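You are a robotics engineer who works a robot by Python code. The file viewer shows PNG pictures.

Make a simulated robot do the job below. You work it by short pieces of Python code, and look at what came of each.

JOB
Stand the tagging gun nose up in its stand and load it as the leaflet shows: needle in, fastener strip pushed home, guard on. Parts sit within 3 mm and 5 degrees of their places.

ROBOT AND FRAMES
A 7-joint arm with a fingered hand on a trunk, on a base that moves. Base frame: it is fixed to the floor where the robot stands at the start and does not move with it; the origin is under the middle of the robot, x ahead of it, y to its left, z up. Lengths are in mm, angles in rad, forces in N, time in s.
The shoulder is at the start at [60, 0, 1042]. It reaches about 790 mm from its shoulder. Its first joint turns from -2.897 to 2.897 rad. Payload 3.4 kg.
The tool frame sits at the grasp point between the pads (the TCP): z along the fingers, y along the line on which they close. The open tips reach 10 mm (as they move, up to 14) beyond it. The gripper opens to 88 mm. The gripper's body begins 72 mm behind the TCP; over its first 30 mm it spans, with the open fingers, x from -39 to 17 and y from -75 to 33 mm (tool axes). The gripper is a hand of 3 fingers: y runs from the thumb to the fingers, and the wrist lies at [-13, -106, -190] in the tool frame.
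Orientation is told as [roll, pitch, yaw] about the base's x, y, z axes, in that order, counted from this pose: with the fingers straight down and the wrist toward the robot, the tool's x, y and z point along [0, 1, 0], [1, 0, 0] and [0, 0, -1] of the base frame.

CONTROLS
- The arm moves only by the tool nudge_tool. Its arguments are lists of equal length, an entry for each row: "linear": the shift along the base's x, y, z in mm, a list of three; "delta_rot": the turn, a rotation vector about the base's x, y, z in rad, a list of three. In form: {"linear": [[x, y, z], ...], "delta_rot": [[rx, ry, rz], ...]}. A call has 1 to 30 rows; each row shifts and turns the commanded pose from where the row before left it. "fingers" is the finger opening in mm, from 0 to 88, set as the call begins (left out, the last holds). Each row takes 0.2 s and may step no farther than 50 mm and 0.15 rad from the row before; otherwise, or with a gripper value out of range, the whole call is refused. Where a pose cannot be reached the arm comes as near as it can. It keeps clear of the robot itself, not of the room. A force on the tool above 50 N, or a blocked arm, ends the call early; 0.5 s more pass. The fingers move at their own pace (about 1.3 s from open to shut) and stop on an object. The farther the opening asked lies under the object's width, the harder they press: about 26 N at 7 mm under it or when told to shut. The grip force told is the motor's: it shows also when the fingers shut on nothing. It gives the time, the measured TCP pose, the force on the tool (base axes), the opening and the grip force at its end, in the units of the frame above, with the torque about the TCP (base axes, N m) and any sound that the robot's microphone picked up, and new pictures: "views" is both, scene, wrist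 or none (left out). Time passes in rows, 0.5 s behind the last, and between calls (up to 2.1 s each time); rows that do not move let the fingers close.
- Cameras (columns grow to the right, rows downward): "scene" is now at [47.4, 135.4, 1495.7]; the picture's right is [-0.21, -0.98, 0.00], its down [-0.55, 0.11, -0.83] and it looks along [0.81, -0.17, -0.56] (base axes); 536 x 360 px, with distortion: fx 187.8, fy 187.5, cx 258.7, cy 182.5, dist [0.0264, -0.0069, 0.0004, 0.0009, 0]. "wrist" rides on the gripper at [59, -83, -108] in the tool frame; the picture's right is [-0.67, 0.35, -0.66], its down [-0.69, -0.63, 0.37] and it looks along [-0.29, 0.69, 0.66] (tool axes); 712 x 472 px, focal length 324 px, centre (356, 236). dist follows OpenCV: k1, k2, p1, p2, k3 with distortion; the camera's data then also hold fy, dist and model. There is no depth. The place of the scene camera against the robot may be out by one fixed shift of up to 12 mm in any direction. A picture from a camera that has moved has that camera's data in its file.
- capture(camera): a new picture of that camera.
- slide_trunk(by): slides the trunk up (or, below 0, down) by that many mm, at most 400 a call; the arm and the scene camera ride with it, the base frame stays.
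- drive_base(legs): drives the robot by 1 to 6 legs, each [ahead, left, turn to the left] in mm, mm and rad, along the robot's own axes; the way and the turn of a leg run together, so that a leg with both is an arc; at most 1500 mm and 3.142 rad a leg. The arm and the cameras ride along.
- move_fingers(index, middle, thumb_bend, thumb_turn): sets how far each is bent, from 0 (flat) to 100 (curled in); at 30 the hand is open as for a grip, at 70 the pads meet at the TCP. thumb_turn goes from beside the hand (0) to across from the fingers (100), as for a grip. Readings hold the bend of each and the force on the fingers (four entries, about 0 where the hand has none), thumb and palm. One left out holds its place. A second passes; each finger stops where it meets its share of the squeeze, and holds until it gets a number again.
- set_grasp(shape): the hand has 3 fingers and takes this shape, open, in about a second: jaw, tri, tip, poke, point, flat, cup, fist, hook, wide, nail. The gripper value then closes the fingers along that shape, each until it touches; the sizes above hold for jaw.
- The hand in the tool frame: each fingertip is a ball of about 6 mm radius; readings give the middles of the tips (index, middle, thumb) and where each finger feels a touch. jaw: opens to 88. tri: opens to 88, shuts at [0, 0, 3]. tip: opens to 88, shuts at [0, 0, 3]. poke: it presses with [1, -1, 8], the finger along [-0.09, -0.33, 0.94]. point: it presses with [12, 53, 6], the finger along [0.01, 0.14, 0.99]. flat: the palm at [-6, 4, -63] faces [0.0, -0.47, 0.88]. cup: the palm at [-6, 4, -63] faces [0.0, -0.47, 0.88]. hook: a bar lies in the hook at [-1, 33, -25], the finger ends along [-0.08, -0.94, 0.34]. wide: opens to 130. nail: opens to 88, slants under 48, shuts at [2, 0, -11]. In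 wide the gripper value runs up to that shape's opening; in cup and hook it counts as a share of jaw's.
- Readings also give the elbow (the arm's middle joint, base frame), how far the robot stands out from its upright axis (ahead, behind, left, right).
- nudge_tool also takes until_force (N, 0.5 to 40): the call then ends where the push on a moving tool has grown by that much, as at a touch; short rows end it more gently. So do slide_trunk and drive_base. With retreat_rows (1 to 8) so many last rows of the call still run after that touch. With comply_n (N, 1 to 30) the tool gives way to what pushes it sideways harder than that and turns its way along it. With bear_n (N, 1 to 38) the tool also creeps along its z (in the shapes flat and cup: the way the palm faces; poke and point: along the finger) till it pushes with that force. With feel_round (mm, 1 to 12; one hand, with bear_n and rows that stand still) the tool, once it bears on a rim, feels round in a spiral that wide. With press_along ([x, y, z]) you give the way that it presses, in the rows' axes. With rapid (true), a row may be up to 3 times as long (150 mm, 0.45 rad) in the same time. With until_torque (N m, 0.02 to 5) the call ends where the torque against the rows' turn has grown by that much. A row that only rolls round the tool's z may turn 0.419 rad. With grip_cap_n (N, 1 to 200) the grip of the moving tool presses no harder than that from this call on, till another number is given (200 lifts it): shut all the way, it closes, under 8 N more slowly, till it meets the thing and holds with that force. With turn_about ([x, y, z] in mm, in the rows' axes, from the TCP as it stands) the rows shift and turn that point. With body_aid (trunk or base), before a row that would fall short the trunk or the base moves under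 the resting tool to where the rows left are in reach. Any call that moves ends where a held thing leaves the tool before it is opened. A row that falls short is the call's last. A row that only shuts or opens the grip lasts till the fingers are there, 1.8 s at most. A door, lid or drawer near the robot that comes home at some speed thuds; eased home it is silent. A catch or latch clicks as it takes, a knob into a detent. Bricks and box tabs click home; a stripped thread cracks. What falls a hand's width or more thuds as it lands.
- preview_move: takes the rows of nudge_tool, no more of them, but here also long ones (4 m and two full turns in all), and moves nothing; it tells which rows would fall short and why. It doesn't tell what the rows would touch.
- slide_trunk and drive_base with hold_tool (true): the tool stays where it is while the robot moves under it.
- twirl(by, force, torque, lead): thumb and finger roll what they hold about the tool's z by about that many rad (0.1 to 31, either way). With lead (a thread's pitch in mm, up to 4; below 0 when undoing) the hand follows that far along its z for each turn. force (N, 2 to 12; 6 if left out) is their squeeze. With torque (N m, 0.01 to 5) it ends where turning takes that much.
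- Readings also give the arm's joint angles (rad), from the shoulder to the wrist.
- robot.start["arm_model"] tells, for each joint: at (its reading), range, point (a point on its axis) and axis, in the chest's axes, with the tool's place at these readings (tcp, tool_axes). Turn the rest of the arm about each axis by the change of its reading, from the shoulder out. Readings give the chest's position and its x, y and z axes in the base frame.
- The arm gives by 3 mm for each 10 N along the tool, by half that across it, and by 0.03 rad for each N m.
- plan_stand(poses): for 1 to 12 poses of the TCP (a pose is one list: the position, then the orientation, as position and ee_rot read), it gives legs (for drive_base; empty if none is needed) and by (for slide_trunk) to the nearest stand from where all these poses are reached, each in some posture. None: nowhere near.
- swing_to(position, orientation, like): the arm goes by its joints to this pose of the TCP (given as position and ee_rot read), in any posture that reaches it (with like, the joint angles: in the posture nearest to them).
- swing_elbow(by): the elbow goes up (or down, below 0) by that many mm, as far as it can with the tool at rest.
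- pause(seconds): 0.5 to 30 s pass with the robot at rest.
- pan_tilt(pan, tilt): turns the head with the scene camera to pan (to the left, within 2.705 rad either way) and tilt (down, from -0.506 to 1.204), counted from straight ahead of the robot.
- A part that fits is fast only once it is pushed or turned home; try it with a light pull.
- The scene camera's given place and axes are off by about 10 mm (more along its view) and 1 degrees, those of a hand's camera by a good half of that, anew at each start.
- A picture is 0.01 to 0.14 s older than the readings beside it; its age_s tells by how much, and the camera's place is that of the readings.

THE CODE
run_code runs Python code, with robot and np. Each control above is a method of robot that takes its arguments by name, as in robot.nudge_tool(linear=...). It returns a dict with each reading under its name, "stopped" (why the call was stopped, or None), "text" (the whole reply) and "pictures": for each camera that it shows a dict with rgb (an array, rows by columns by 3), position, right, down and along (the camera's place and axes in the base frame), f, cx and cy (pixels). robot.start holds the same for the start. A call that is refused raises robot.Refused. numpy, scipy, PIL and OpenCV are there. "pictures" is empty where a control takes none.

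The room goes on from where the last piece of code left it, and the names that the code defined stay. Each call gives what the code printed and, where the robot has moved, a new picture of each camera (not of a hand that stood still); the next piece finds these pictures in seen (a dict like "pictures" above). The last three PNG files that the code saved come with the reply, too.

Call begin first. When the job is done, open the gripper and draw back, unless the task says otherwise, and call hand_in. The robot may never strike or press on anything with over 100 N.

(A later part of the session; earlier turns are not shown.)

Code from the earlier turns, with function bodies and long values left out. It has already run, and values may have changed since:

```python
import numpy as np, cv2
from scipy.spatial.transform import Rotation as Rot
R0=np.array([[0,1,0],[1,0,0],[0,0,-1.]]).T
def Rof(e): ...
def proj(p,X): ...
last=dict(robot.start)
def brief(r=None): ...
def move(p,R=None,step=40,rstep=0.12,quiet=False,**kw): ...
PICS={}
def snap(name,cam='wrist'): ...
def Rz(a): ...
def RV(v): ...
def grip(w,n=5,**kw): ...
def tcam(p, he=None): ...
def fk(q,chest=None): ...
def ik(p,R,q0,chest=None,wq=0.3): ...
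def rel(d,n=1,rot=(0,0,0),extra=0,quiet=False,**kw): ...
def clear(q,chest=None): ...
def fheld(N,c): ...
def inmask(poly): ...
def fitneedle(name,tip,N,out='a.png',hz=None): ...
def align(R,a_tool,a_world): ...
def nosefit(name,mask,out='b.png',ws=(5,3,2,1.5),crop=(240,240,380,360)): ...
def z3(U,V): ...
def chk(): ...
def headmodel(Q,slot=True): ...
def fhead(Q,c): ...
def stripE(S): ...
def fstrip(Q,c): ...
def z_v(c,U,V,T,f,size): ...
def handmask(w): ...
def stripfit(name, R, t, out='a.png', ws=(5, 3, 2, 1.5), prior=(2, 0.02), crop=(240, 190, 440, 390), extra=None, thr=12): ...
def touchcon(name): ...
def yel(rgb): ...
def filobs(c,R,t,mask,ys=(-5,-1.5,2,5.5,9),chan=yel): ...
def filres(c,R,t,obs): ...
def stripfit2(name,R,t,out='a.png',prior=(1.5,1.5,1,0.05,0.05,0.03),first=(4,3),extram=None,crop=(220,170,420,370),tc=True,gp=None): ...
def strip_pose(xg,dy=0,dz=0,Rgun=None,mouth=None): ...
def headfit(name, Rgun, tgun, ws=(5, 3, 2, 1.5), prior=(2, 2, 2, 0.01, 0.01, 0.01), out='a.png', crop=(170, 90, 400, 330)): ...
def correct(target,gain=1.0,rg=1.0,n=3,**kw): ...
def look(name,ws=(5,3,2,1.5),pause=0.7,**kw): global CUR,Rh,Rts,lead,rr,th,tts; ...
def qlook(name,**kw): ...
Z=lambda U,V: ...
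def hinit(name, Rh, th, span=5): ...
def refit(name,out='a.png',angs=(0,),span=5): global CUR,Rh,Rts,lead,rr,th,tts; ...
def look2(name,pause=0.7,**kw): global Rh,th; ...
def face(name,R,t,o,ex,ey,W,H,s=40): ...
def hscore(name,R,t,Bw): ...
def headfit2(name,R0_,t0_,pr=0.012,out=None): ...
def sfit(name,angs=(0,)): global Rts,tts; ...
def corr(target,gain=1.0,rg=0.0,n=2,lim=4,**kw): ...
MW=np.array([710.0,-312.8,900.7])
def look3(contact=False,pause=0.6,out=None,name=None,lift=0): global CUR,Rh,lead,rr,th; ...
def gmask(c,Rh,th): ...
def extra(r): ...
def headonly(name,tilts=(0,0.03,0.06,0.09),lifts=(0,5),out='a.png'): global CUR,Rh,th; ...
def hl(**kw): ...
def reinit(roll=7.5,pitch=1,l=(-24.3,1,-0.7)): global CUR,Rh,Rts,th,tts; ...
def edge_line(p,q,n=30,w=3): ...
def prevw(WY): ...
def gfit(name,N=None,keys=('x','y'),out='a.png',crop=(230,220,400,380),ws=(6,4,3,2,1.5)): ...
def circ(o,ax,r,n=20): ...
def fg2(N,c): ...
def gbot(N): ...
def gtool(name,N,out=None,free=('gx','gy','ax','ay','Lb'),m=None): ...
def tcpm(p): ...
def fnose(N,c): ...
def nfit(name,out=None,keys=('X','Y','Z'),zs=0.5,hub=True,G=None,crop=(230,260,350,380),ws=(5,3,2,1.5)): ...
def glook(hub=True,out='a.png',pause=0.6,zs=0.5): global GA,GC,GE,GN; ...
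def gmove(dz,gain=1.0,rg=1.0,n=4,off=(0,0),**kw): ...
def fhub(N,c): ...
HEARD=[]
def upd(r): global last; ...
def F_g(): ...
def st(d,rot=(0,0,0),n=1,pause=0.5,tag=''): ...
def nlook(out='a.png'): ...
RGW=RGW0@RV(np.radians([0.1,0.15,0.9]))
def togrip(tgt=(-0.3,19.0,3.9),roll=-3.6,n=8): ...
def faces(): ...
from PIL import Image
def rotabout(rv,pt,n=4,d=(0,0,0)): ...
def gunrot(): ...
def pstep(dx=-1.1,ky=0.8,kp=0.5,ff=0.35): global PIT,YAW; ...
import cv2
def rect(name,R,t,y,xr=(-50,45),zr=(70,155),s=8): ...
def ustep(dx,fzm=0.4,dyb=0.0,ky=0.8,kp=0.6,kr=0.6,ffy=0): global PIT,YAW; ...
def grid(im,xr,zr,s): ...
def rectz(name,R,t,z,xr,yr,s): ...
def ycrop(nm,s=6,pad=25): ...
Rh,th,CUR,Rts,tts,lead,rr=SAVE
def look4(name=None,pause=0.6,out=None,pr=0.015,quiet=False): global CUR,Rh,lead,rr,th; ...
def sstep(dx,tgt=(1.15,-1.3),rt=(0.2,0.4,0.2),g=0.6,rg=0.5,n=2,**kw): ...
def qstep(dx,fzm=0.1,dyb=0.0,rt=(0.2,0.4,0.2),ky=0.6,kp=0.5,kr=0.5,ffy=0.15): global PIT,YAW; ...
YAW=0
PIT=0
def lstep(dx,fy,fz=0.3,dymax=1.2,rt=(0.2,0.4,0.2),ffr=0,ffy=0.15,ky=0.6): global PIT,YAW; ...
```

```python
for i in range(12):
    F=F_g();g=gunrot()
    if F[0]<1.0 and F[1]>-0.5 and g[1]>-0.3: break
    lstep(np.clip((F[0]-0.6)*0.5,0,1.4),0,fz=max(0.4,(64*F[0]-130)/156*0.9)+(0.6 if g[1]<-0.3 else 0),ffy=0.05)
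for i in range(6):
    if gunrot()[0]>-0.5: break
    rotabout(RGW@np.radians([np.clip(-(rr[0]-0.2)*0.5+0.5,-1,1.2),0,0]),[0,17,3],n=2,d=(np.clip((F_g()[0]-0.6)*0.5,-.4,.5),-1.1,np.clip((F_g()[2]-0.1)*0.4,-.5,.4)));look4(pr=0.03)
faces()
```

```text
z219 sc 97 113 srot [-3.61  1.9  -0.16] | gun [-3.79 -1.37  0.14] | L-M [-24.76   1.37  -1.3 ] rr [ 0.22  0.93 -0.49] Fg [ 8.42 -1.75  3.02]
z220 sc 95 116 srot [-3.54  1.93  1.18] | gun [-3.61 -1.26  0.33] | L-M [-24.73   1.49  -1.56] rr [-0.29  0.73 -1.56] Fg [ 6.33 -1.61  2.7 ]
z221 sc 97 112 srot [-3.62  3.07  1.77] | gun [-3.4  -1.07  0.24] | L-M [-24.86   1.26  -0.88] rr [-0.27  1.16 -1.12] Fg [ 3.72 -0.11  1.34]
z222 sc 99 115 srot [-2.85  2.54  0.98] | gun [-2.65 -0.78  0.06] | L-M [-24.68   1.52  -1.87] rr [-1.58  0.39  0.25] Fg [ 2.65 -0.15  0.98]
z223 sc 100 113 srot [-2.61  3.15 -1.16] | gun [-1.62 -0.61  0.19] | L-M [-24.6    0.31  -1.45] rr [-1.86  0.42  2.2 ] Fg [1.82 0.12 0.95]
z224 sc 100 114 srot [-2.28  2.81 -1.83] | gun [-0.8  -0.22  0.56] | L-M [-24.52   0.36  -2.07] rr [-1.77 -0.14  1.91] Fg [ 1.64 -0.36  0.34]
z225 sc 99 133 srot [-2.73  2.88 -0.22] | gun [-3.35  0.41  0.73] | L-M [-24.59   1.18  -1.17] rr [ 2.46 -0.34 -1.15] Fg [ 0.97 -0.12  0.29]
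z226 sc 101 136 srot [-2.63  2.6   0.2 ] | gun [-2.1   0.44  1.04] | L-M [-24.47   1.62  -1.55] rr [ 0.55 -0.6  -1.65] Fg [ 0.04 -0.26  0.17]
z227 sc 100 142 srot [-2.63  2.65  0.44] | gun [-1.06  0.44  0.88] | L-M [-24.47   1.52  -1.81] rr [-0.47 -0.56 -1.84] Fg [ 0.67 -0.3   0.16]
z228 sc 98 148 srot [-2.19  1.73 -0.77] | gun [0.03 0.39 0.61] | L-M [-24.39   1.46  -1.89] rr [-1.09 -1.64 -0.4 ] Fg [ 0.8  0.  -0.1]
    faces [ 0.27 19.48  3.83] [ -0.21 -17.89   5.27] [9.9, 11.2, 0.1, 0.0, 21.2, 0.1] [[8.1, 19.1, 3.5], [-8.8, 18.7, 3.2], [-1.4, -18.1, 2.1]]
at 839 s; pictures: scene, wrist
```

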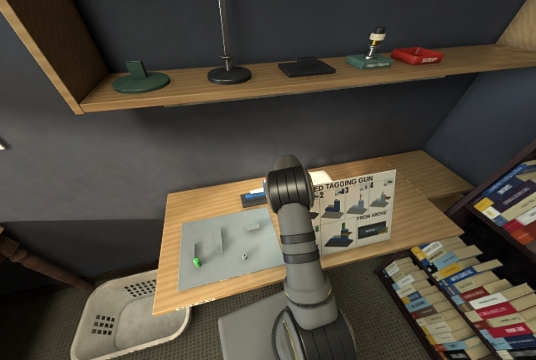

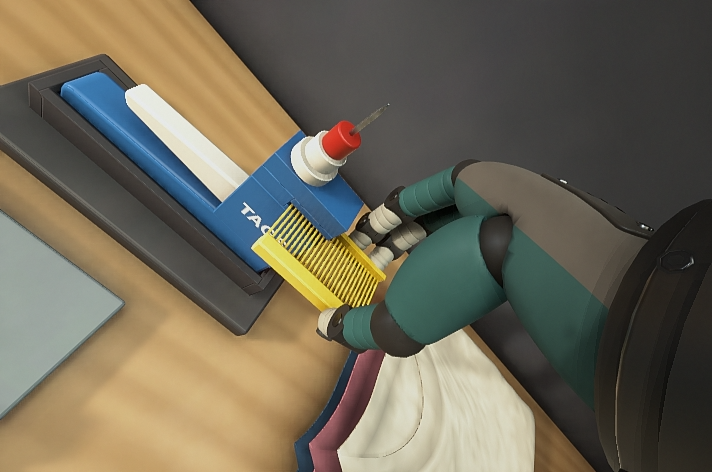

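```python
grip(20,3,grip_cap_n=8)
for i in range(3):
    sstep(np.clip((F_g()[0]-0.5)*0.5,-.4,.4),tgt=(1.3,-0.2),rt=(-1.0,2.3,-2.2),rg=0.8)
rotabout(RGW@np.radians([0,0,-0.5]),[0,17,3],n=2,d=(0,-0.8,-0.2));look4()
grip(24,3,grip_cap_n=2);look4()
grip(56,6);reinit();print(last['gripper_width'])
```

```text
z229 sc 98 126 srot [-2.38  2.96 -0.33] | gun [0.12 0.49 0.82] | L-M [-24.41   1.56  -0.53] rr [-0.69  0.73 -1.93] Fg [ 0.36 -0.43 -0.32]
z230 sc 97 114 srot [-2.34  1.92 -0.31] | gun [0.79 0.14 0.46] | L-M [-24.54   1.22  -0.7 ] rr [-1.64  0.89 -1.97] Fg [ 0.77 -0.39 -0.16]
z231 sc 103 116 srot [-2.3   2.   -0.07] | gun [-0.99 -0.07  0.2 ] | L-M [-24.56   1.41  -0.38] rr [-0.22  2.34 -2.09] Fg [ 0.91  0.1  -0.19]
z232 sc 102 115 srot [-2.53  2.31 -0.32] | gun [-1.1   0.07  0.35] | L-M [-24.52   1.38  -0.2 ] rr [ 0.09  2.51 -2.34] Fg [ 0.69  0.17 -0.28]
z233 sc 98 120 srot [-3.32  1.94 -0.14] | gun [-0.64  0.14  0.17] | L-M [-24.5    1.39  -0.39] rr [ 0.52  2.11 -2.46] Fg [ 1.28  0.04 -0.16]
z234 sc 150 111 lead_t [46.69 15.19  2.84] rot [-11.13   0.79  -2.51] | gun rot [-0.   -0.    0.03] | L-M [-24.3    0.87  -1.02] rr [7.61 0.89 0.13] F [0.2, -0.11, -0.28]
55.9
at 850 s; pictures: scene, wrist, a.png
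```

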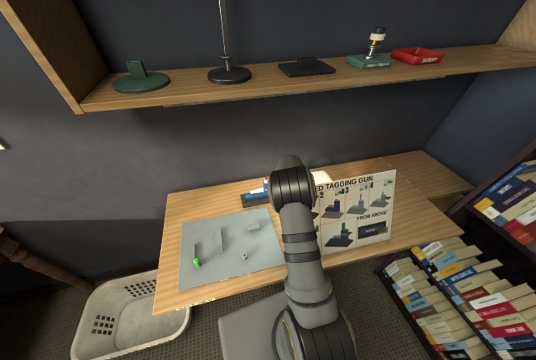

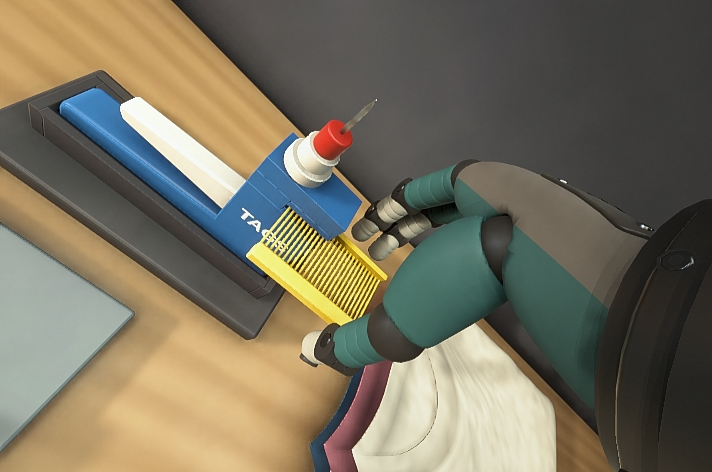

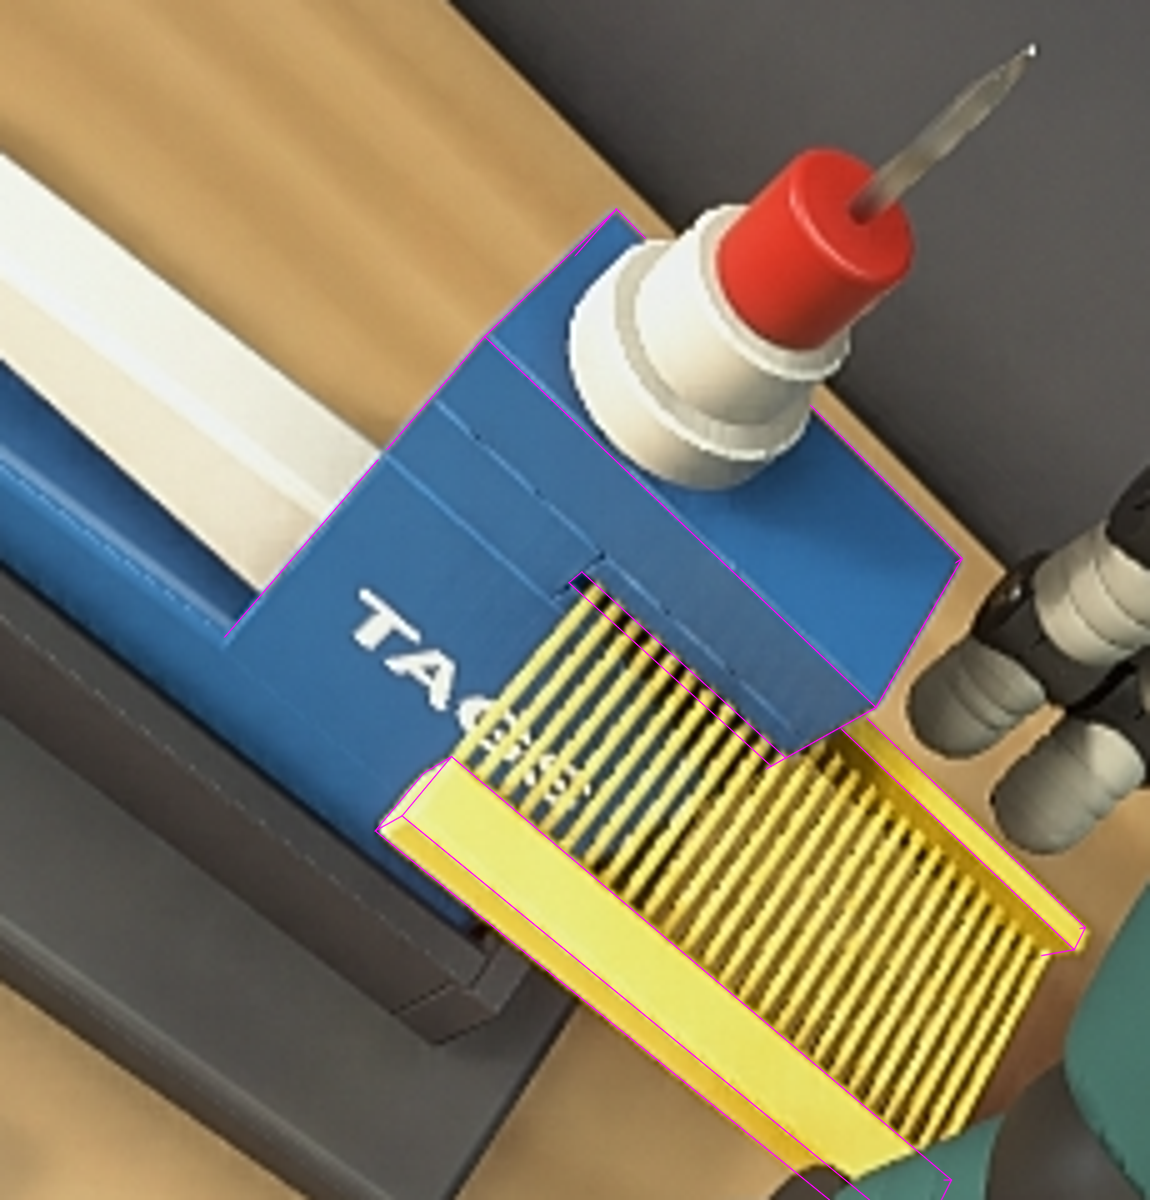

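```python
rel([0,0,30],n=3,until_force=3);rel([0,0,80],n=3);chk()
def rectx(name,x,yr=(-90,90),zr=(-110,20),s=6):
    c=tcam(PICS[name]);ys=np.arange(yr[0],yr[1],1/s);zs=np.arange(zr[0],zr[1],1/s)
    Y,Z=np.meshgrid(ys,zs);Pp=np.stack([np.full_like(Y,x),Y,Z],-1).reshape(-1,3)
    px=proj(c,Pp).reshape(Y.shape+(2,)).astype(np.float32)
    im=cv2.remap(c['rgb'],px[...,0],px[...,1],cv2.INTER_CUBIC)
    for y in range(yr[0],yr[1],10): cv2.line(im,((y-yr[0])*s,0),((y-yr[0])*s,im.shape[0]),(255,0,255) if y else (255,255,0),1)
    for z in range(zr[0],zr[1],10): cv2.line(im,(0,(z-zr[0])*s),(im.shape[1],(z-zr[0])*s),(255,0,255) if z else (255,255,0),1)
    return im
Image.fromarray(rectx('leaf2',0)).save('a.png');print(PICS['leaf2']['read']['fingertips'],PICS['leaf2']['read'].get('shape'))
```

```text
t 851.8 pos [693.7, -330.2, 932.5] rot [0.005, 0.051, -0.143] F [-0.8, 0.4, -0.8] M [0.0, 0.01, 0.0] w 55.9 g 0.1 stop None
t 853.0 pos [692.4, -330.8, 1012.7] rot [0.005, 0.051, -0.143] F [0.5, 0.0, 0.1] M [0.02, 0.0, 0.01] w 55.9 g 0.0 stop None
q [-0.026, 0.654, -0.579, 1.417, -2.358, -0.679, 2.426] elbow [346.2, -174.5, 1298.0] clear (np.float64(162.0), np.float64(146.0), np.float64(123.0))
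[[5.2, 48.6, 1.7], [-8.9, 49.7, 2.5], [0.5, -50.2, 0.9]] jaw
at 853 s; pictures: scene, wrist, a.png
```

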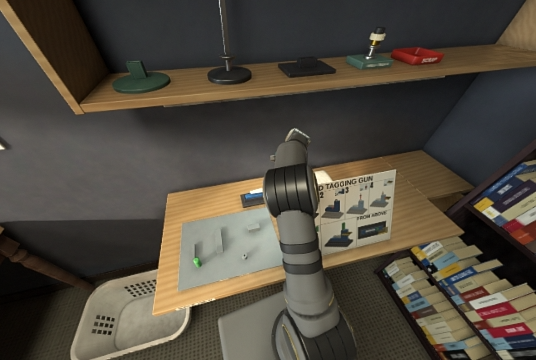

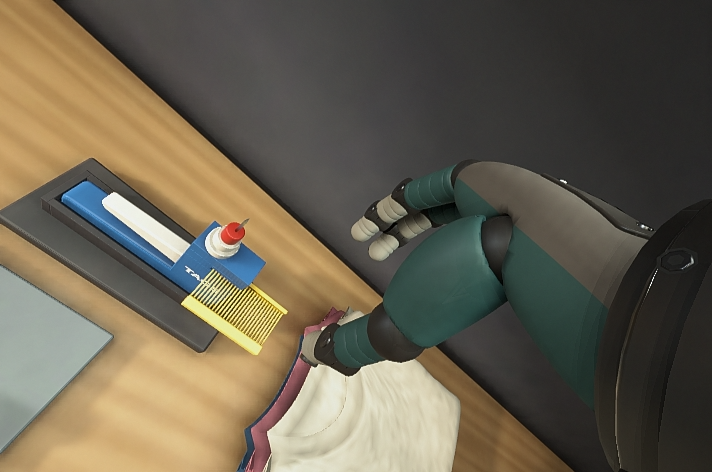

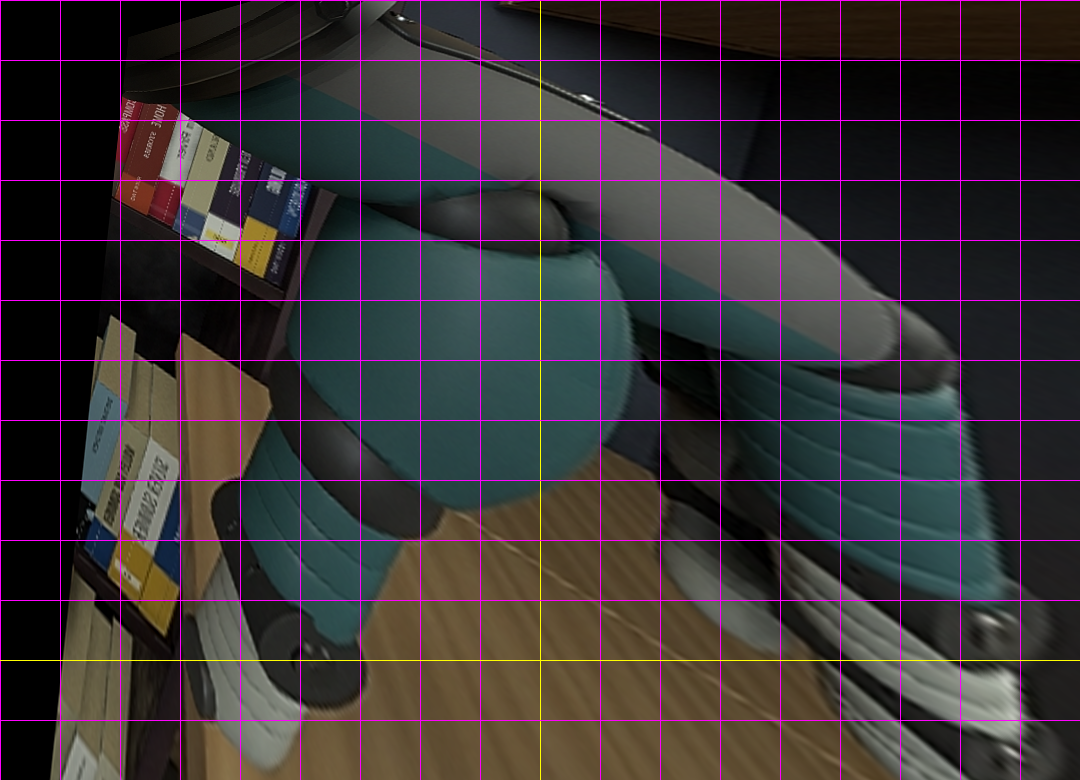

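```python
for n in ['tip10','jaw10','jaw45','tri6']: print(n,{k:v for k,v in PICS[n]['read'].items() if k in('fingertips','bend','gripper_width','shape')})
def RSQ(al,yaw=0,pit=0):
    # tool axes in gun frame: y along +x_g, z down, leaning so the wrist is on the near side
    y=np.array([1.,0,0]);z=np.array([0,np.sin(al),-np.cos(al)]);x=np.cross(y,z)
    return RGW@RV([0,pit,0])@RV([0,0,yaw])@np.stack([x,y,z],1)
RS=RSQ(np.radians(40));print(RS)
PS=MW+RGW@[-4,-7,-4]
print(PS,'wrist',PS+RS@[-13,-106,-190],'cam',PS+RS@[59,-83,-108])
A=PS-RS[:,2]*60+[0,0,50]
prevw([((680,-290,1020),-0.5),((660,-295,1020),-1.2),(A,RSQ(np.radians(20))),(A,RS),(PS-RS[:,2]*60,RS),(PS,RS)])
```

```text
tip10 {'gripper_width': 11.0, 'shape': 'tip', 'bend': [65.0, 93.0, 65.0, 100.0], 'fingertips': [[-0.2, 10.4, 2.9], [-7.5, -2.3, -38.9], [0.2, -12.2, 1.6]]}
jaw10 {'gripper_width': 8.0, 'shape': 'jaw', 'bend': [66.0, 65.0, 67.0, 100.0], 'fingertips': [[4.6, 9.7, 3.1], [-9.3, 11.3, 2.6], [0.5, -11.4, 2.7]]}
jaw45 {'gripper_width': 44.2, 'shape': 'jaw', 'bend': [50.0, 49.0, 50.0, 100.0], 'fingertips': [[5.2, 28.7, 3.3], [-8.6, 28.5, 2.8], [-0.4, -29.5, 2.3]]}
tri6 {'gripper_width': 5.3, 'shape': 'tri', 'bend': [67.0, 67.0, 68.0, 100.0], 'fingertips': [[6.5, 9.7, 3.3], [-6.6, 9.1, 2.8], [0.5, -10.5, 2.2]]}
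[[ 0.75 -0.1   0.65]
 [-0.08 -0.99 -0.07]
 [ 0.65 -0.   -0.76]]
[ 703.49 -308.1   896.63] wrist [ 581.47 -189.16 1032.53] cam [ 686.58 -223.1  1017.14]
t [ 680. -290. 1020.] q [-0.51  0.63 -0.97  1.64 -2.47 -0.53  2.97] err 0.0 elbow [ 324. -100. 1305.] wrist [ 581. -250. 1210.] leaflet clearance (np.float64(162.0), np.float64(131.0), np.float64(157.0))
t [ 660. -295. 1020.] q [-0.8   1.47 -1.79  1.87 -1.57 -1.1   3.  ] err 91.7 elbow [ 366.    4. 1141.] wrist [ 535. -253. 1200.] leaflet clearance (np.float64(142.0), np.float64(77.0), np.float64(123.0))
t [ 665. -304.  992.] q [-0.47  0.65 -0.72  1.64 -0.39  0.7   1.99] err 0.0 elbow [ 330.  -97. 1299.] wrist [ 597. -191. 1165.] leaflet clearance (np.float64(158.0), np.float64(105.0), np.float64(186.0))
t [ 665. -304.  992.] q [-0.83  0.78 -1.1   1.93 -0.34  0.24  2.31] err 0.0 elbow [ 316.  -34. 1280.] wrist [ 543. -185. 1128.] leaflet clearance (np.float64(121.0), np.float64(76.0), np.float64(150.0))
t [ 665. -304.  942.] q [-0.8   0.94 -1.05  1.93 -0.28  0.14  2.39] err 0.0 elbow [ 337.  -21. 1246.] wrist [ 543. -185. 1078.] leaflet clearance (np.float64(103.0), np.float64(80.0), np.float64(141.0))
t [ 703. -308.  897.] q [-0.65  1.12 -0.94  1.71 -0.24  0.16  2.43] err 0.0 elbow [ 372.  -32. 1202.] wrist [ 582. -189. 1033.] leaflet clearance (np.float64(116.0), np.float64(115.0), np.float64(181.0))
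would fall short: row 2, 3, 4, 5, 6 (row 2: joint 7 at its end (1 is at the shoulder); short by 12.0 mm and 0.419 rad; another posture of the arm reaches the last pose; with body_aid the robot looks for a place from which the rows are in reach)
fingertips at the last pose, as now bent (base frame): [[708.0, -343.0, 901.0], [697.0, -341.0, 891.0], [709.0, -274.0, 895.0]]
at 853 s; pictures: scene, wrist
```

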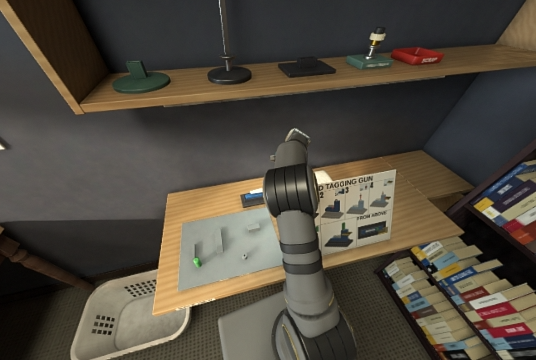

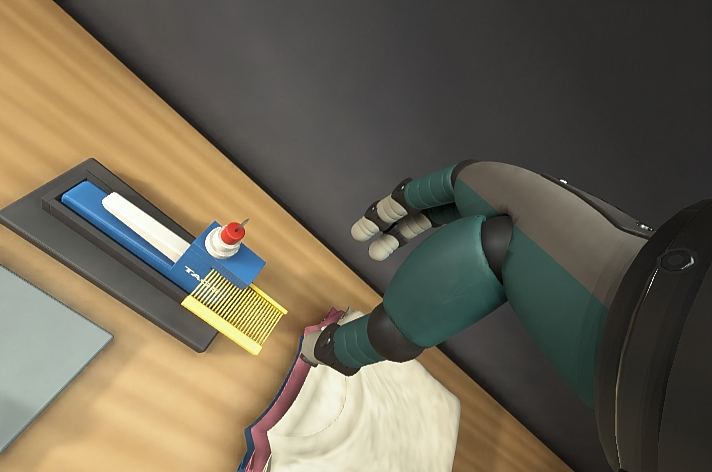

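```python
upd(robot.set_grasp(shape='tip'));grip(3,8,grip_cap_n=10)
RP=RV(RGW[:,1]*np.radians(12))@Rz(-0.102)@R0
PT=MW+RGW@[-9.5,3.3,15.75]
prevw([(PT+[0,0,45]+RGW@[7,0,0],RP),(PT+[0,0,8],RP)])
move(PT+[0,0,75]+RGW@[14,0,0],RP,step=20,rstep=0.06)
move(PT+[0,0,30]+RGW@[5,0,0],RP,step=8,until_force=2);chk()
upd(robot.pause(seconds=0.6));snap('p1');headonly('p1',tilts=(0,),lifts=(0,));print(last['fingertips'])
print('TCP in gun',Rh.T@(-th),[Rh.T@(np.array(f)-th) for f in last['fingertips']])
```

```text
t [ 713. -311.  961.] q [ 0.16  0.76 -0.38  1.39 -2.08 -0.67  2.2 ] err 0.0 elbow [ 360. -202. 1273.] wrist [ 603. -352. 1144.] leaflet clearance (np.float64(112.0), np.float64(119.0), np.float64(114.0))
t [ 714. -304.  925.] q [ 0.18  0.82 -0.32  1.41 -2.01 -0.59  2.11] err 0.0 elbow [ 369. -206. 1261.] wrist [ 603. -345. 1107.] leaflet clearance (np.float64(84.0), np.float64(98.0), np.float64(116.0))
every row is in reach
fingertips at the last pose, as now bent (base frame): [[721.0, -303.0, 923.0], [710.0, -318.0, 963.0], [706.0, -301.0, 923.0]]
t 859.8 pos [714.1, -316.9, 991.1] rot [0.206, -0.003, -0.102] F [0.9, 0.0, -0.4] M [0.01, 0.01, -0.02] w 4.1 g 0.1 stop None
t 862.1 pos [712.9, -308.4, 948.6] rot [0.208, 0.004, -0.101] F [0.7, -0.5, 0.3] M [0.01, 0.01, 0.01] w 4.1 g 0.1 stop None
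q [0.18, 0.782, -0.333, 1.395, -2.086, -0.635, 2.189] elbow [363.1, -206.9, 1270.4] clear (np.float64(101.0), np.float64(110.0), np.float64(114.0))
p1 sc 59 gun rot [ 2.21 -0.49  0.13] mouth shift [-2.52  1.07  4.63] heel shift [-1.78  4.11  3.53] F [0.1, -0.14, -0.16]
[[0.6, 6.6, 3.0], [-7.1, -3.6, -40.0], [1.0, -8.0, 3.2]]
TCP in gun [ -1.71  -0.22 128.57] [array([ -2.93,   6.23, 125.42]), array([ 13.77,  -1.8 , 166.27]), array([ -3.37,  -8.36, 126.09])]
at 863 s; pictures: scene, wrist, a.png
```

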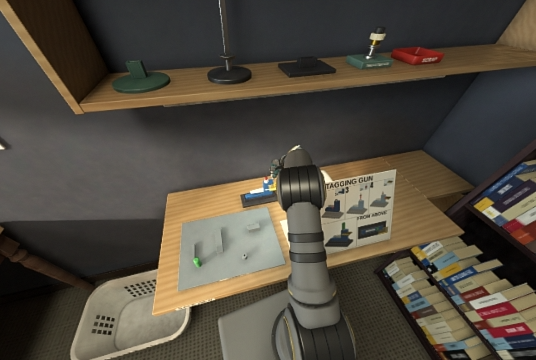

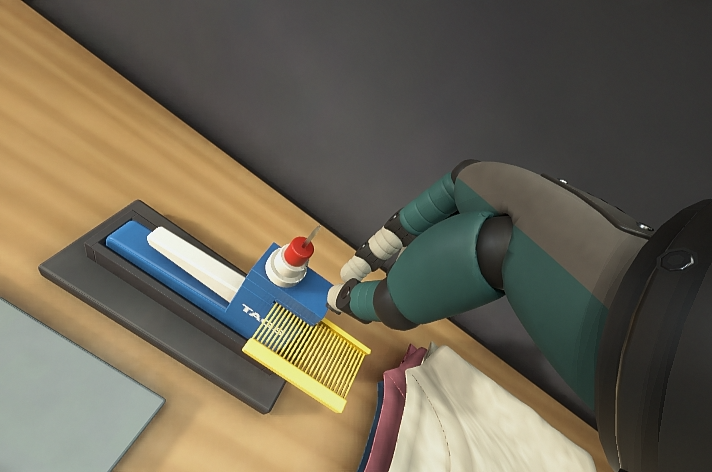

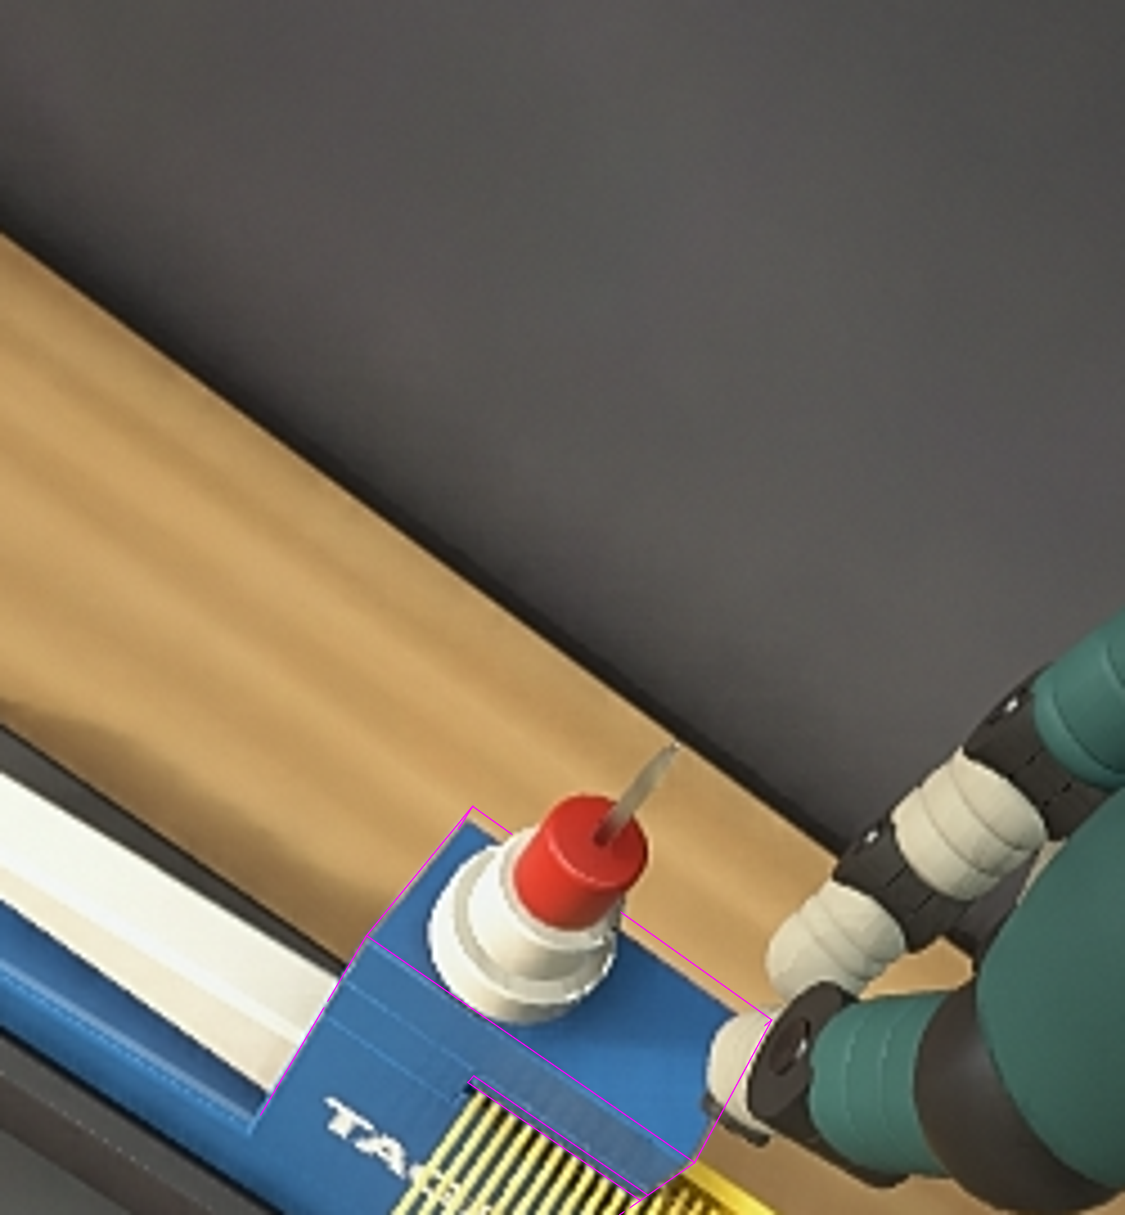

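```python
move(PT+[0,0,15]+RGW@[0.5,0.5,0],RP,step=5,until_force=2)
r=rel([0,0,-9],n=9,until_force=1.5)
upd(robot.pause(seconds=0.6));snap('p2');print(F_g(),last.get('touch'),last['finger forces'])
Rts_,tts_=Rts,tts;tts=tts+[0,0,300];headonly('p2',tilts=(0,),lifts=(0,));tts=tts_
print('TCP in gun',Rh.T@(-th),[Rh.T@(np.array(f)-th) for f in last['fingertips']])
```

```text
t 864.1 pos [714.9, -303.7, 930.6] rot [0.215, 0.003, -0.104] F [0.1, 0.4, -0.5] M [-0.01, -0.02, 0.0] w 4.1 g 0.2 stop None
t 866.4 pos [713.3, -304.5, 926.1] rot [0.215, 0.001, -0.104] F [-0.2, 0.8, 2.9] M [0.01, -0.01, 0.0] w 1.7 g 0.0 stop stopped in row 9: the force on the tool changed by as much as was asked; the commanded pose now lies on the row's line, as far along as the tool got
[-0.68  0.01  1.93] [[-3.8, 9.7, 9.7], None, None] [1.6, 0.0, 0.1, 0.0, 0.0, 0.0]
p2 sc 87 gun rot [1.18 0.52 0.65] mouth shift [-1.59  1.63  3.  ] heel shift [-2.36  1.84  4.22] F [0.06, 0.67, 1.93]
TCP in gun [ -7.26  -1.32 108.88] [array([ -9.57,   4.59, 105.1 ]), array([  7.77,  -3.88, 146.71]), array([ -8.99,  -9.39, 106.21])]
at 867 s; pictures: scene, wrist, a.png
```

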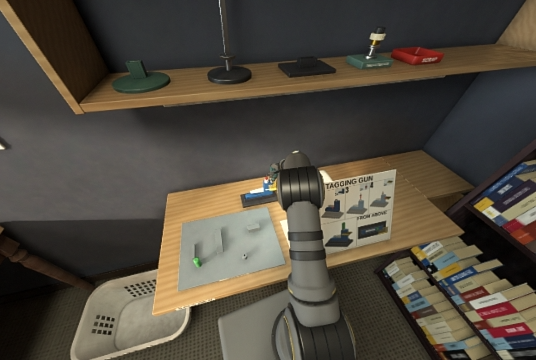

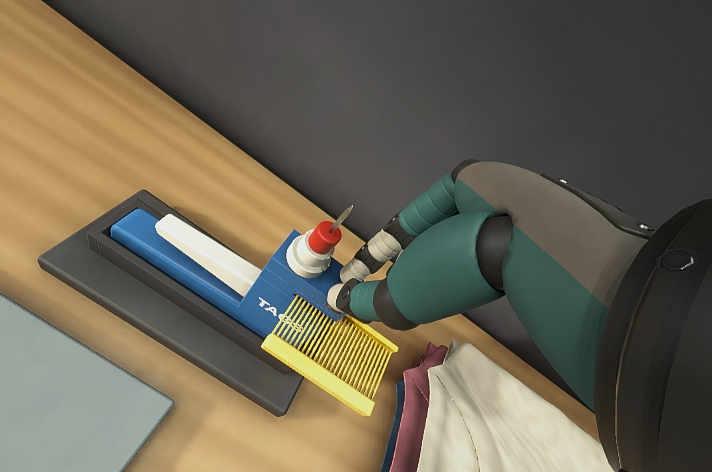

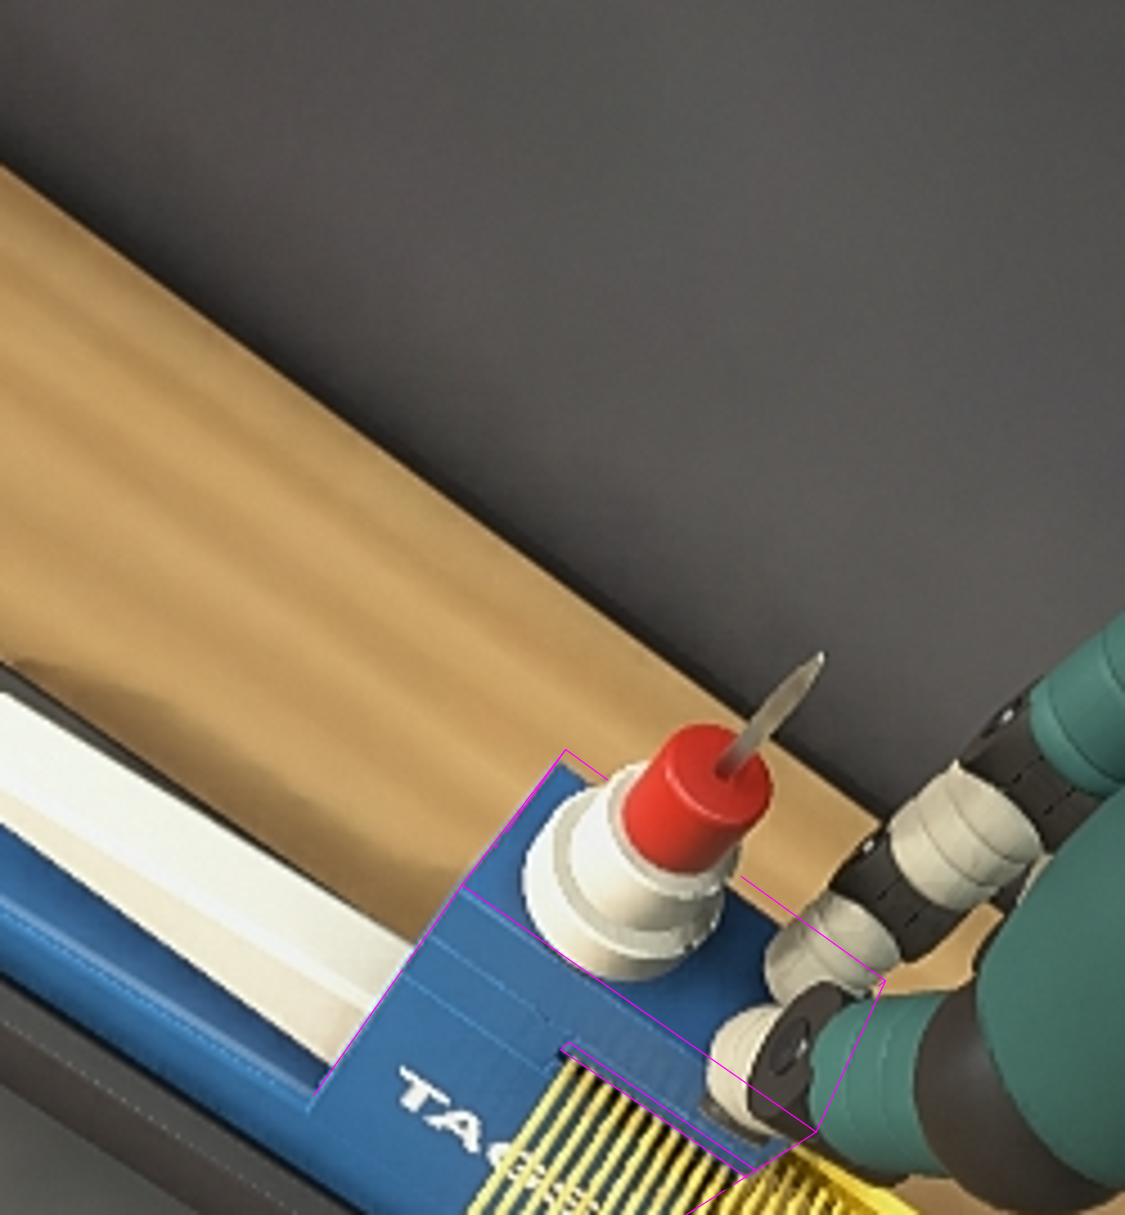

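```python
P00=np.array(last['position']);n0=len(HEARD)
for i in range(12):
    F=F_g();st([np.clip(F[0]*0.3,-.5,.5),np.clip(F[1]*0.3,-.5,.5),-1.0]);print('     ',last.get('touch'))
    F=F_g()
    if F[2]>15 or len(HEARD)>n0 or np.hypot(F[0],F[1])>3.5: break
```

```text
pos [-0.3  -0.03 -0.1 ] F [-0.79  0.37  2.54] [2.7, 0.0, 0.0, 0.1, 0.0, 0.1]
      [[-4.3, 9.2, 9.1], None, None]
 pos [-0.08  0.78 -1.21] F [-0.28  0.34  4.09] [4.3, 0.0, 0.0, 0.0, 0.1, 0.0]
      [[-4.1, 7.8, 8.7], None, None]
 pos [-0.19  0.87 -1.31] F [-0.08  0.77  4.68] [4.8, 0.0, 0.0, 0.0, 0.1, 0.1]
      [[-3.8, 8.1, 8.4], None, None]
 pos [ 0.26  1.33 -0.21] F [0.14 0.37 8.01] [7.5, 0.0, 0.1, 0.0, 0.0, 0.1]
      [[-3.8, 8.8, 9.4], None, None]
 pos [ 0.26  1.33 -0.21] F [ 0.37 -0.08  8.4 ] [8.4, 0.0, 0.0, 0.0, 0.1, 0.1]
      [[-4.3, 7.6, 9.3], None, None]
 pos [-0.67  2.62 -2.53] F [-0.07 -0.95 10.69] [11.4, 0.2, 0.0, 0.0, 0.2, 0.1]
      [[-4.1, 8.2, 8.7], None, None]
 pos [-0.18  2.77 -2.23] F [-0.27 -0.66 13.35] [13.1, 0.0, 0.1, 0.0, 0.1, 0.1]
      [[-3.4, 7.7, 8.7], None, None]
 pos [-0.99  0.79 -1.31] F [-0.53 -1.04 13.63] [13.2, 0.0, 0.0, 0.0, 0.1, 0.0]
      [[-3.9, 7.8, 9.0], None, None]
 pos [-1.    0.89 -1.21] F [ 0.18 -0.85 17.  ] [16.5, 0.0, 0.0, 0.0, 0.3, 0.0]
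      [[-3.4, 8.8, 8.6], None, None]
at 877 s; pictures: scene, wrist
```

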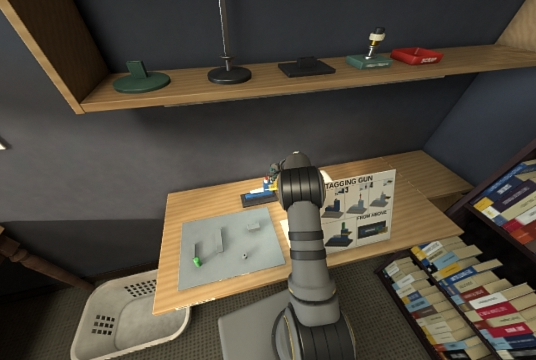

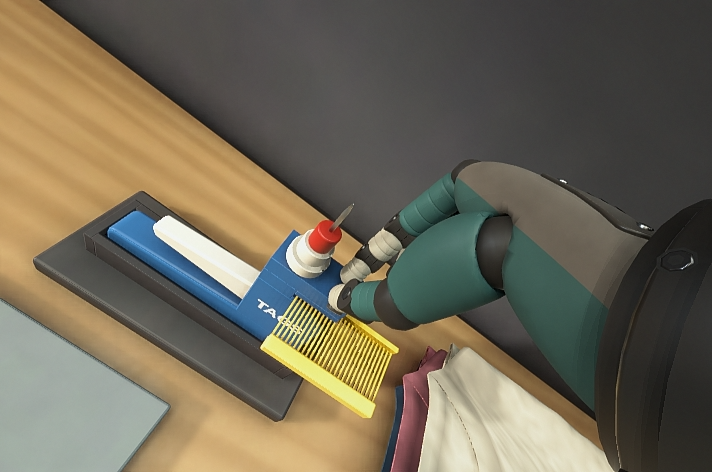

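```python
rel([0,0,12],n=8,quiet=True);rel(RGW@[6,0,25],n=4,quiet=True);rel(RGW@[10,0,60],n=4)
move((660,-250,1020),Rz(-0.1)@R0,step=20,rstep=0.06);chk()
print([ (j.get('range')) for j in robot.start['arm_model']['joints']] if isinstance(robot.start['arm_model'],dict) and 'joints' in robot.start['arm_model'] else robot.start['arm_model'])
```

```text
t 882.0 pos [710.7, -319.6, 1014.6] rot [0.215, -0.003, -0.094] F [0.1, -0.1, -0.1] M [0.02, -0.01, 0.04] w 1.5 g 0.1 stop None
t 883.7 pos [659.0, -249.8, 1018.1] rot [-0.002, -0.005, -0.104] F [-0.3, 0.4, -0.1] M [0.01, 0.0, 0.03] w 1.5 g 0.0 stop None
q [-0.278, 0.407, -0.609, 1.77, -2.429, -0.463, 2.471] elbow [288.8, -141.8, 1336.0] clear (np.float64(152.0), np.float64(116.0), np.float64(136.0))
{'at': [0.11432, -0.24574, -1.01927, 1.73835, 0.39113, 1.27147, -1.21649], 'range': [[-2.86234, 2.86234], [-1.46608, 2.05949], [-2.56563, 2.56563], [0.03491, 2.56563], [-2.86234, 2.86234], [-2.00713, 2.00713], [-3.00197, 3.00197]], 'point': [[60.8, -0.1, -153.2], [60.9, -0.1, 0.3], [42.1, 2.0, 76.1], [12.1, -23.9, 257.3], [50.3, -117.2, 287.1], [143.7, -306.5, 279.4], [185.8, -306.5, 223.4]], 'axis': [[-0.0009, 0.0001, -1.0], [0.1141, 0.9935, 0.0], [-0.2409, 0.0276, 0.9702], [0.8807, 0.4263, 0.2065], [0.4423, -0.8961, -0.0366], [0.7496, 0.347, 0.5637], [0.601, 0.0002, -0.7993]], 'slides': [False, False, False, False, False, False, False], 'tcp': [249.4, -293.8, 89.5], 'tool_axes': [[-0.0002, 1.0, 0.0001], [1.0, 0.0002, -0.0011], [-0.0011, 0.0001, -1.0]]}
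at 884 s; pictures: scene, wrist
```

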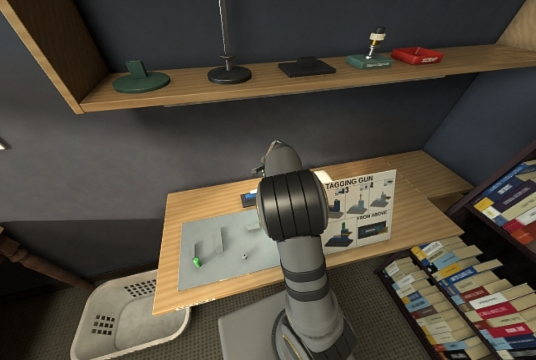

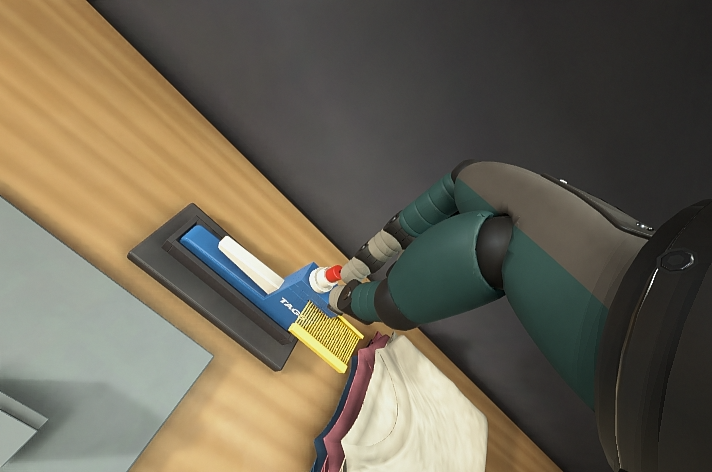

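```python
for q3 in (-1.3,-1.0,-0.7,-0.4,-0.1,0.2):
    q=np.array([-0.65+(q3+0.94)*0.6,1.1,q3,1.7,-0.3,0.4,2.2])
    for k in range(3): q,e=ik(PS,RS,q)
    print(q,'%.1f'%e,fk(q,None)[2][3].round(),clear(q))
S0=np.array([640,-130,1030.]);S1=np.array([660,-170,1020.])
qa,e=ik(S0,Rz(-0.1)@R0,np.array(last['joint angles']));print(qa,e)
qb,e=ik(S1,RSQ(np.radians(30)),np.array([-0.7,0.8,-0.7,1.8,-0.4,0.5,2.0]));print(qb,e)
for s in np.linspace(0,1,11):
    q=qa+s*(qb-qa);t,R,pts=fk(q,None);print(t.round(),'wrist',pts[5].round(),'elb',pts[3].round(),clear(q))
```

```text
[-0.66  1.13 -0.96  1.71 -0.12  0.16  2.33] 0.0 [ 371.  -29. 1199.] (np.float64(116.0), np.float64(115.0), np.float64(181.0))
[-0.66  1.13 -0.95  1.71 -0.16  0.16  2.36] 0.0 [ 371.  -30. 1200.] (np.float64(116.0), np.float64(115.0), np.float64(181.0))
[-0.65  1.12 -0.95  1.71 -0.2   0.16  2.39] 0.0 [ 371.  -31. 1201.] (np.float64(116.0), np.float64(115.0), np.float64(181.0))
[-0.65  1.12 -0.94  1.71 -0.24  0.16  2.43] 0.0 [ 372.  -32. 1202.] (np.float64(116.0), np.float64(115.0), np.float64(181.0))
[-0.64  1.11 -0.93  1.71 -0.28  0.17  2.47] 0.0 [ 372.  -33. 1203.] (np.float64(116.0), np.float64(115.0), np.float64(181.0))
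[-0.64  1.1  -0.92  1.71 -0.33  0.17  2.51] 0.0 [ 372.  -35. 1205.] (np.float64(116.0), np.float64(115.0), np.float64(181.0))
[-0.88  0.34 -0.93  1.9  -2.72 -0.41  2.98] 0.0013057401621493073
[-0.98  0.63 -0.93  1.74 -0.41  0.78  2.34] 0.0003237035353823855
[ 640. -130. 1030.] wrist [ 533. -132. 1220.] elb [ 250.  -93. 1345.] (np.float64(220.0), np.float64(180.0), np.float64(238.0))
[ 670. -113. 1044.] wrist [ 537. -125. 1216.] elb [ 253.  -87. 1342.] (np.float64(223.0), np.float64(199.0), np.float64(256.0))
[ 696. -106. 1061.] wrist [ 541. -117. 1213.] elb [ 257.  -80. 1338.] (np.float64(226.0), np.float64(211.0), np.float64(272.0))
[ 717. -108. 1076.] wrist [ 544. -109. 1209.] elb [ 260.  -74. 1335.] (np.float64(230.0), np.float64(218.0), np.float64(283.0))
[ 731. -118. 1088.] wrist [ 548. -102. 1205.] elb [ 264.  -68. 1331.] (np.float64(234.0), np.float64(221.0), np.float64(291.0))
[ 737. -132. 1095.] wrist [ 551.  -94. 1201.] elb [ 267.  -61. 1327.] (np.float64(238.0), np.float64(221.0), np.float64(294.0))
[ 735. -149. 1094.] wrist [ 554.  -86. 1197.] elb [ 270.  -55. 1323.] (np.float64(242.0), np.float64(216.0), np.float64(292.0))
[ 725. -165. 1085.] wrist [ 557.  -78. 1192.] elb [ 272.  -49. 1318.] (np.float64(247.0), np.float64(205.0), np.float64(287.0))
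[ 709. -175. 1069.] wrist [ 559.  -70. 1187.] elb [ 275.  -43. 1314.] (np.float64(251.0), np.float64(189.0), np.float64(278.0))
[ 686. -178. 1046.] wrist [ 562.  -62. 1182.] elb [ 277.  -37. 1309.] (np.float64(256.0), np.float64(176.0), np.float64(267.0))
[ 660. -170. 1020.] wrist [ 564.  -54. 1177.] elb [ 279.  -31. 1304.] (np.float64(261.0), np.float64(168.0), np.float64(256.0))
at 884 s; pictures: none, as the robot has not moved
```

```python
qa=np.array(last['joint angles']);S1=np.array([660,-200,1025.]);R30=RSQ(np.radians(30))
qb,e=ik(S1,R30,np.array([-0.7,0.6,-0.7,1.8,-0.4,0.7,2.1]));print(qb,e)
mn=999
for s in np.linspace(0,1,9):
    q=qa+s*(qb-qa);t,R,pts=fk(q,None);print(t.round(),clear(q));mn=min(mn,min(clear(q)))
def eul(R): return list(map(float,Rot.from_matrix(R@R0.T).as_euler('xyz')))
print(eul(R30),np.abs(Rof(eul(R30))-R30).max())
if mn>100 and np.abs(Rof(eul(R30))-R30).max()<1e-6:
    upd(robot.swing_to(position=list(map(float,S1)),orientation=eul(R30),like=list(map(float,qb))));brief();chk()
```

```text
[-0.88  0.56 -0.87  1.77 -0.51  0.75  2.35] 0.0002895358964238361
[ 662. -249. 1017.] (np.float64(152.0), np.float64(116.0), np.float64(136.0))
[ 697. -232. 1034.] (np.float64(155.0), np.float64(136.0), np.float64(168.0))
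[ 723. -224. 1051.] (np.float64(161.0), np.float64(150.0), np.float64(196.0))
[ 738. -222. 1064.] (np.float64(169.0), np.float64(160.0), np.float64(218.0))
[ 741. -225. 1071.] (np.float64(180.0), np.float64(167.0), np.float64(233.0))
[ 734. -227. 1070.] (np.float64(192.0), np.float64(169.0), np.float64(242.0))
[ 717. -226. 1062.] (np.float64(206.0), np.float64(164.0), np.float64(244.0))
[ 691. -218. 1046.] (np.float64(222.0), np.float64(152.0), np.float64(241.0))
[ 660. -200. 1025.] (np.float64(238.0), np.float64(145.0), np.float64(236.0))
[0.5345807287503348, 0.0015538007623097094, -1.673624108898899] 4.579669976578771e-16
t 886.9 pos [659.5, -199.5, 1024.5] rot [0.533, 0.001, -1.675] F [-0.8, 0.8, 0.4] M [-0.03, -0.01, 0.01] w 1.5 g 0.1 stop None
q [-0.874, 0.569, -0.86, 1.766, -0.506, 0.749, 2.354] elbow [279.2, -51.2, 1312.7] clear (np.float64(238.0), np.float64(146.0), np.float64(236.0))
at 887 s; pictures: scene, wrist
```

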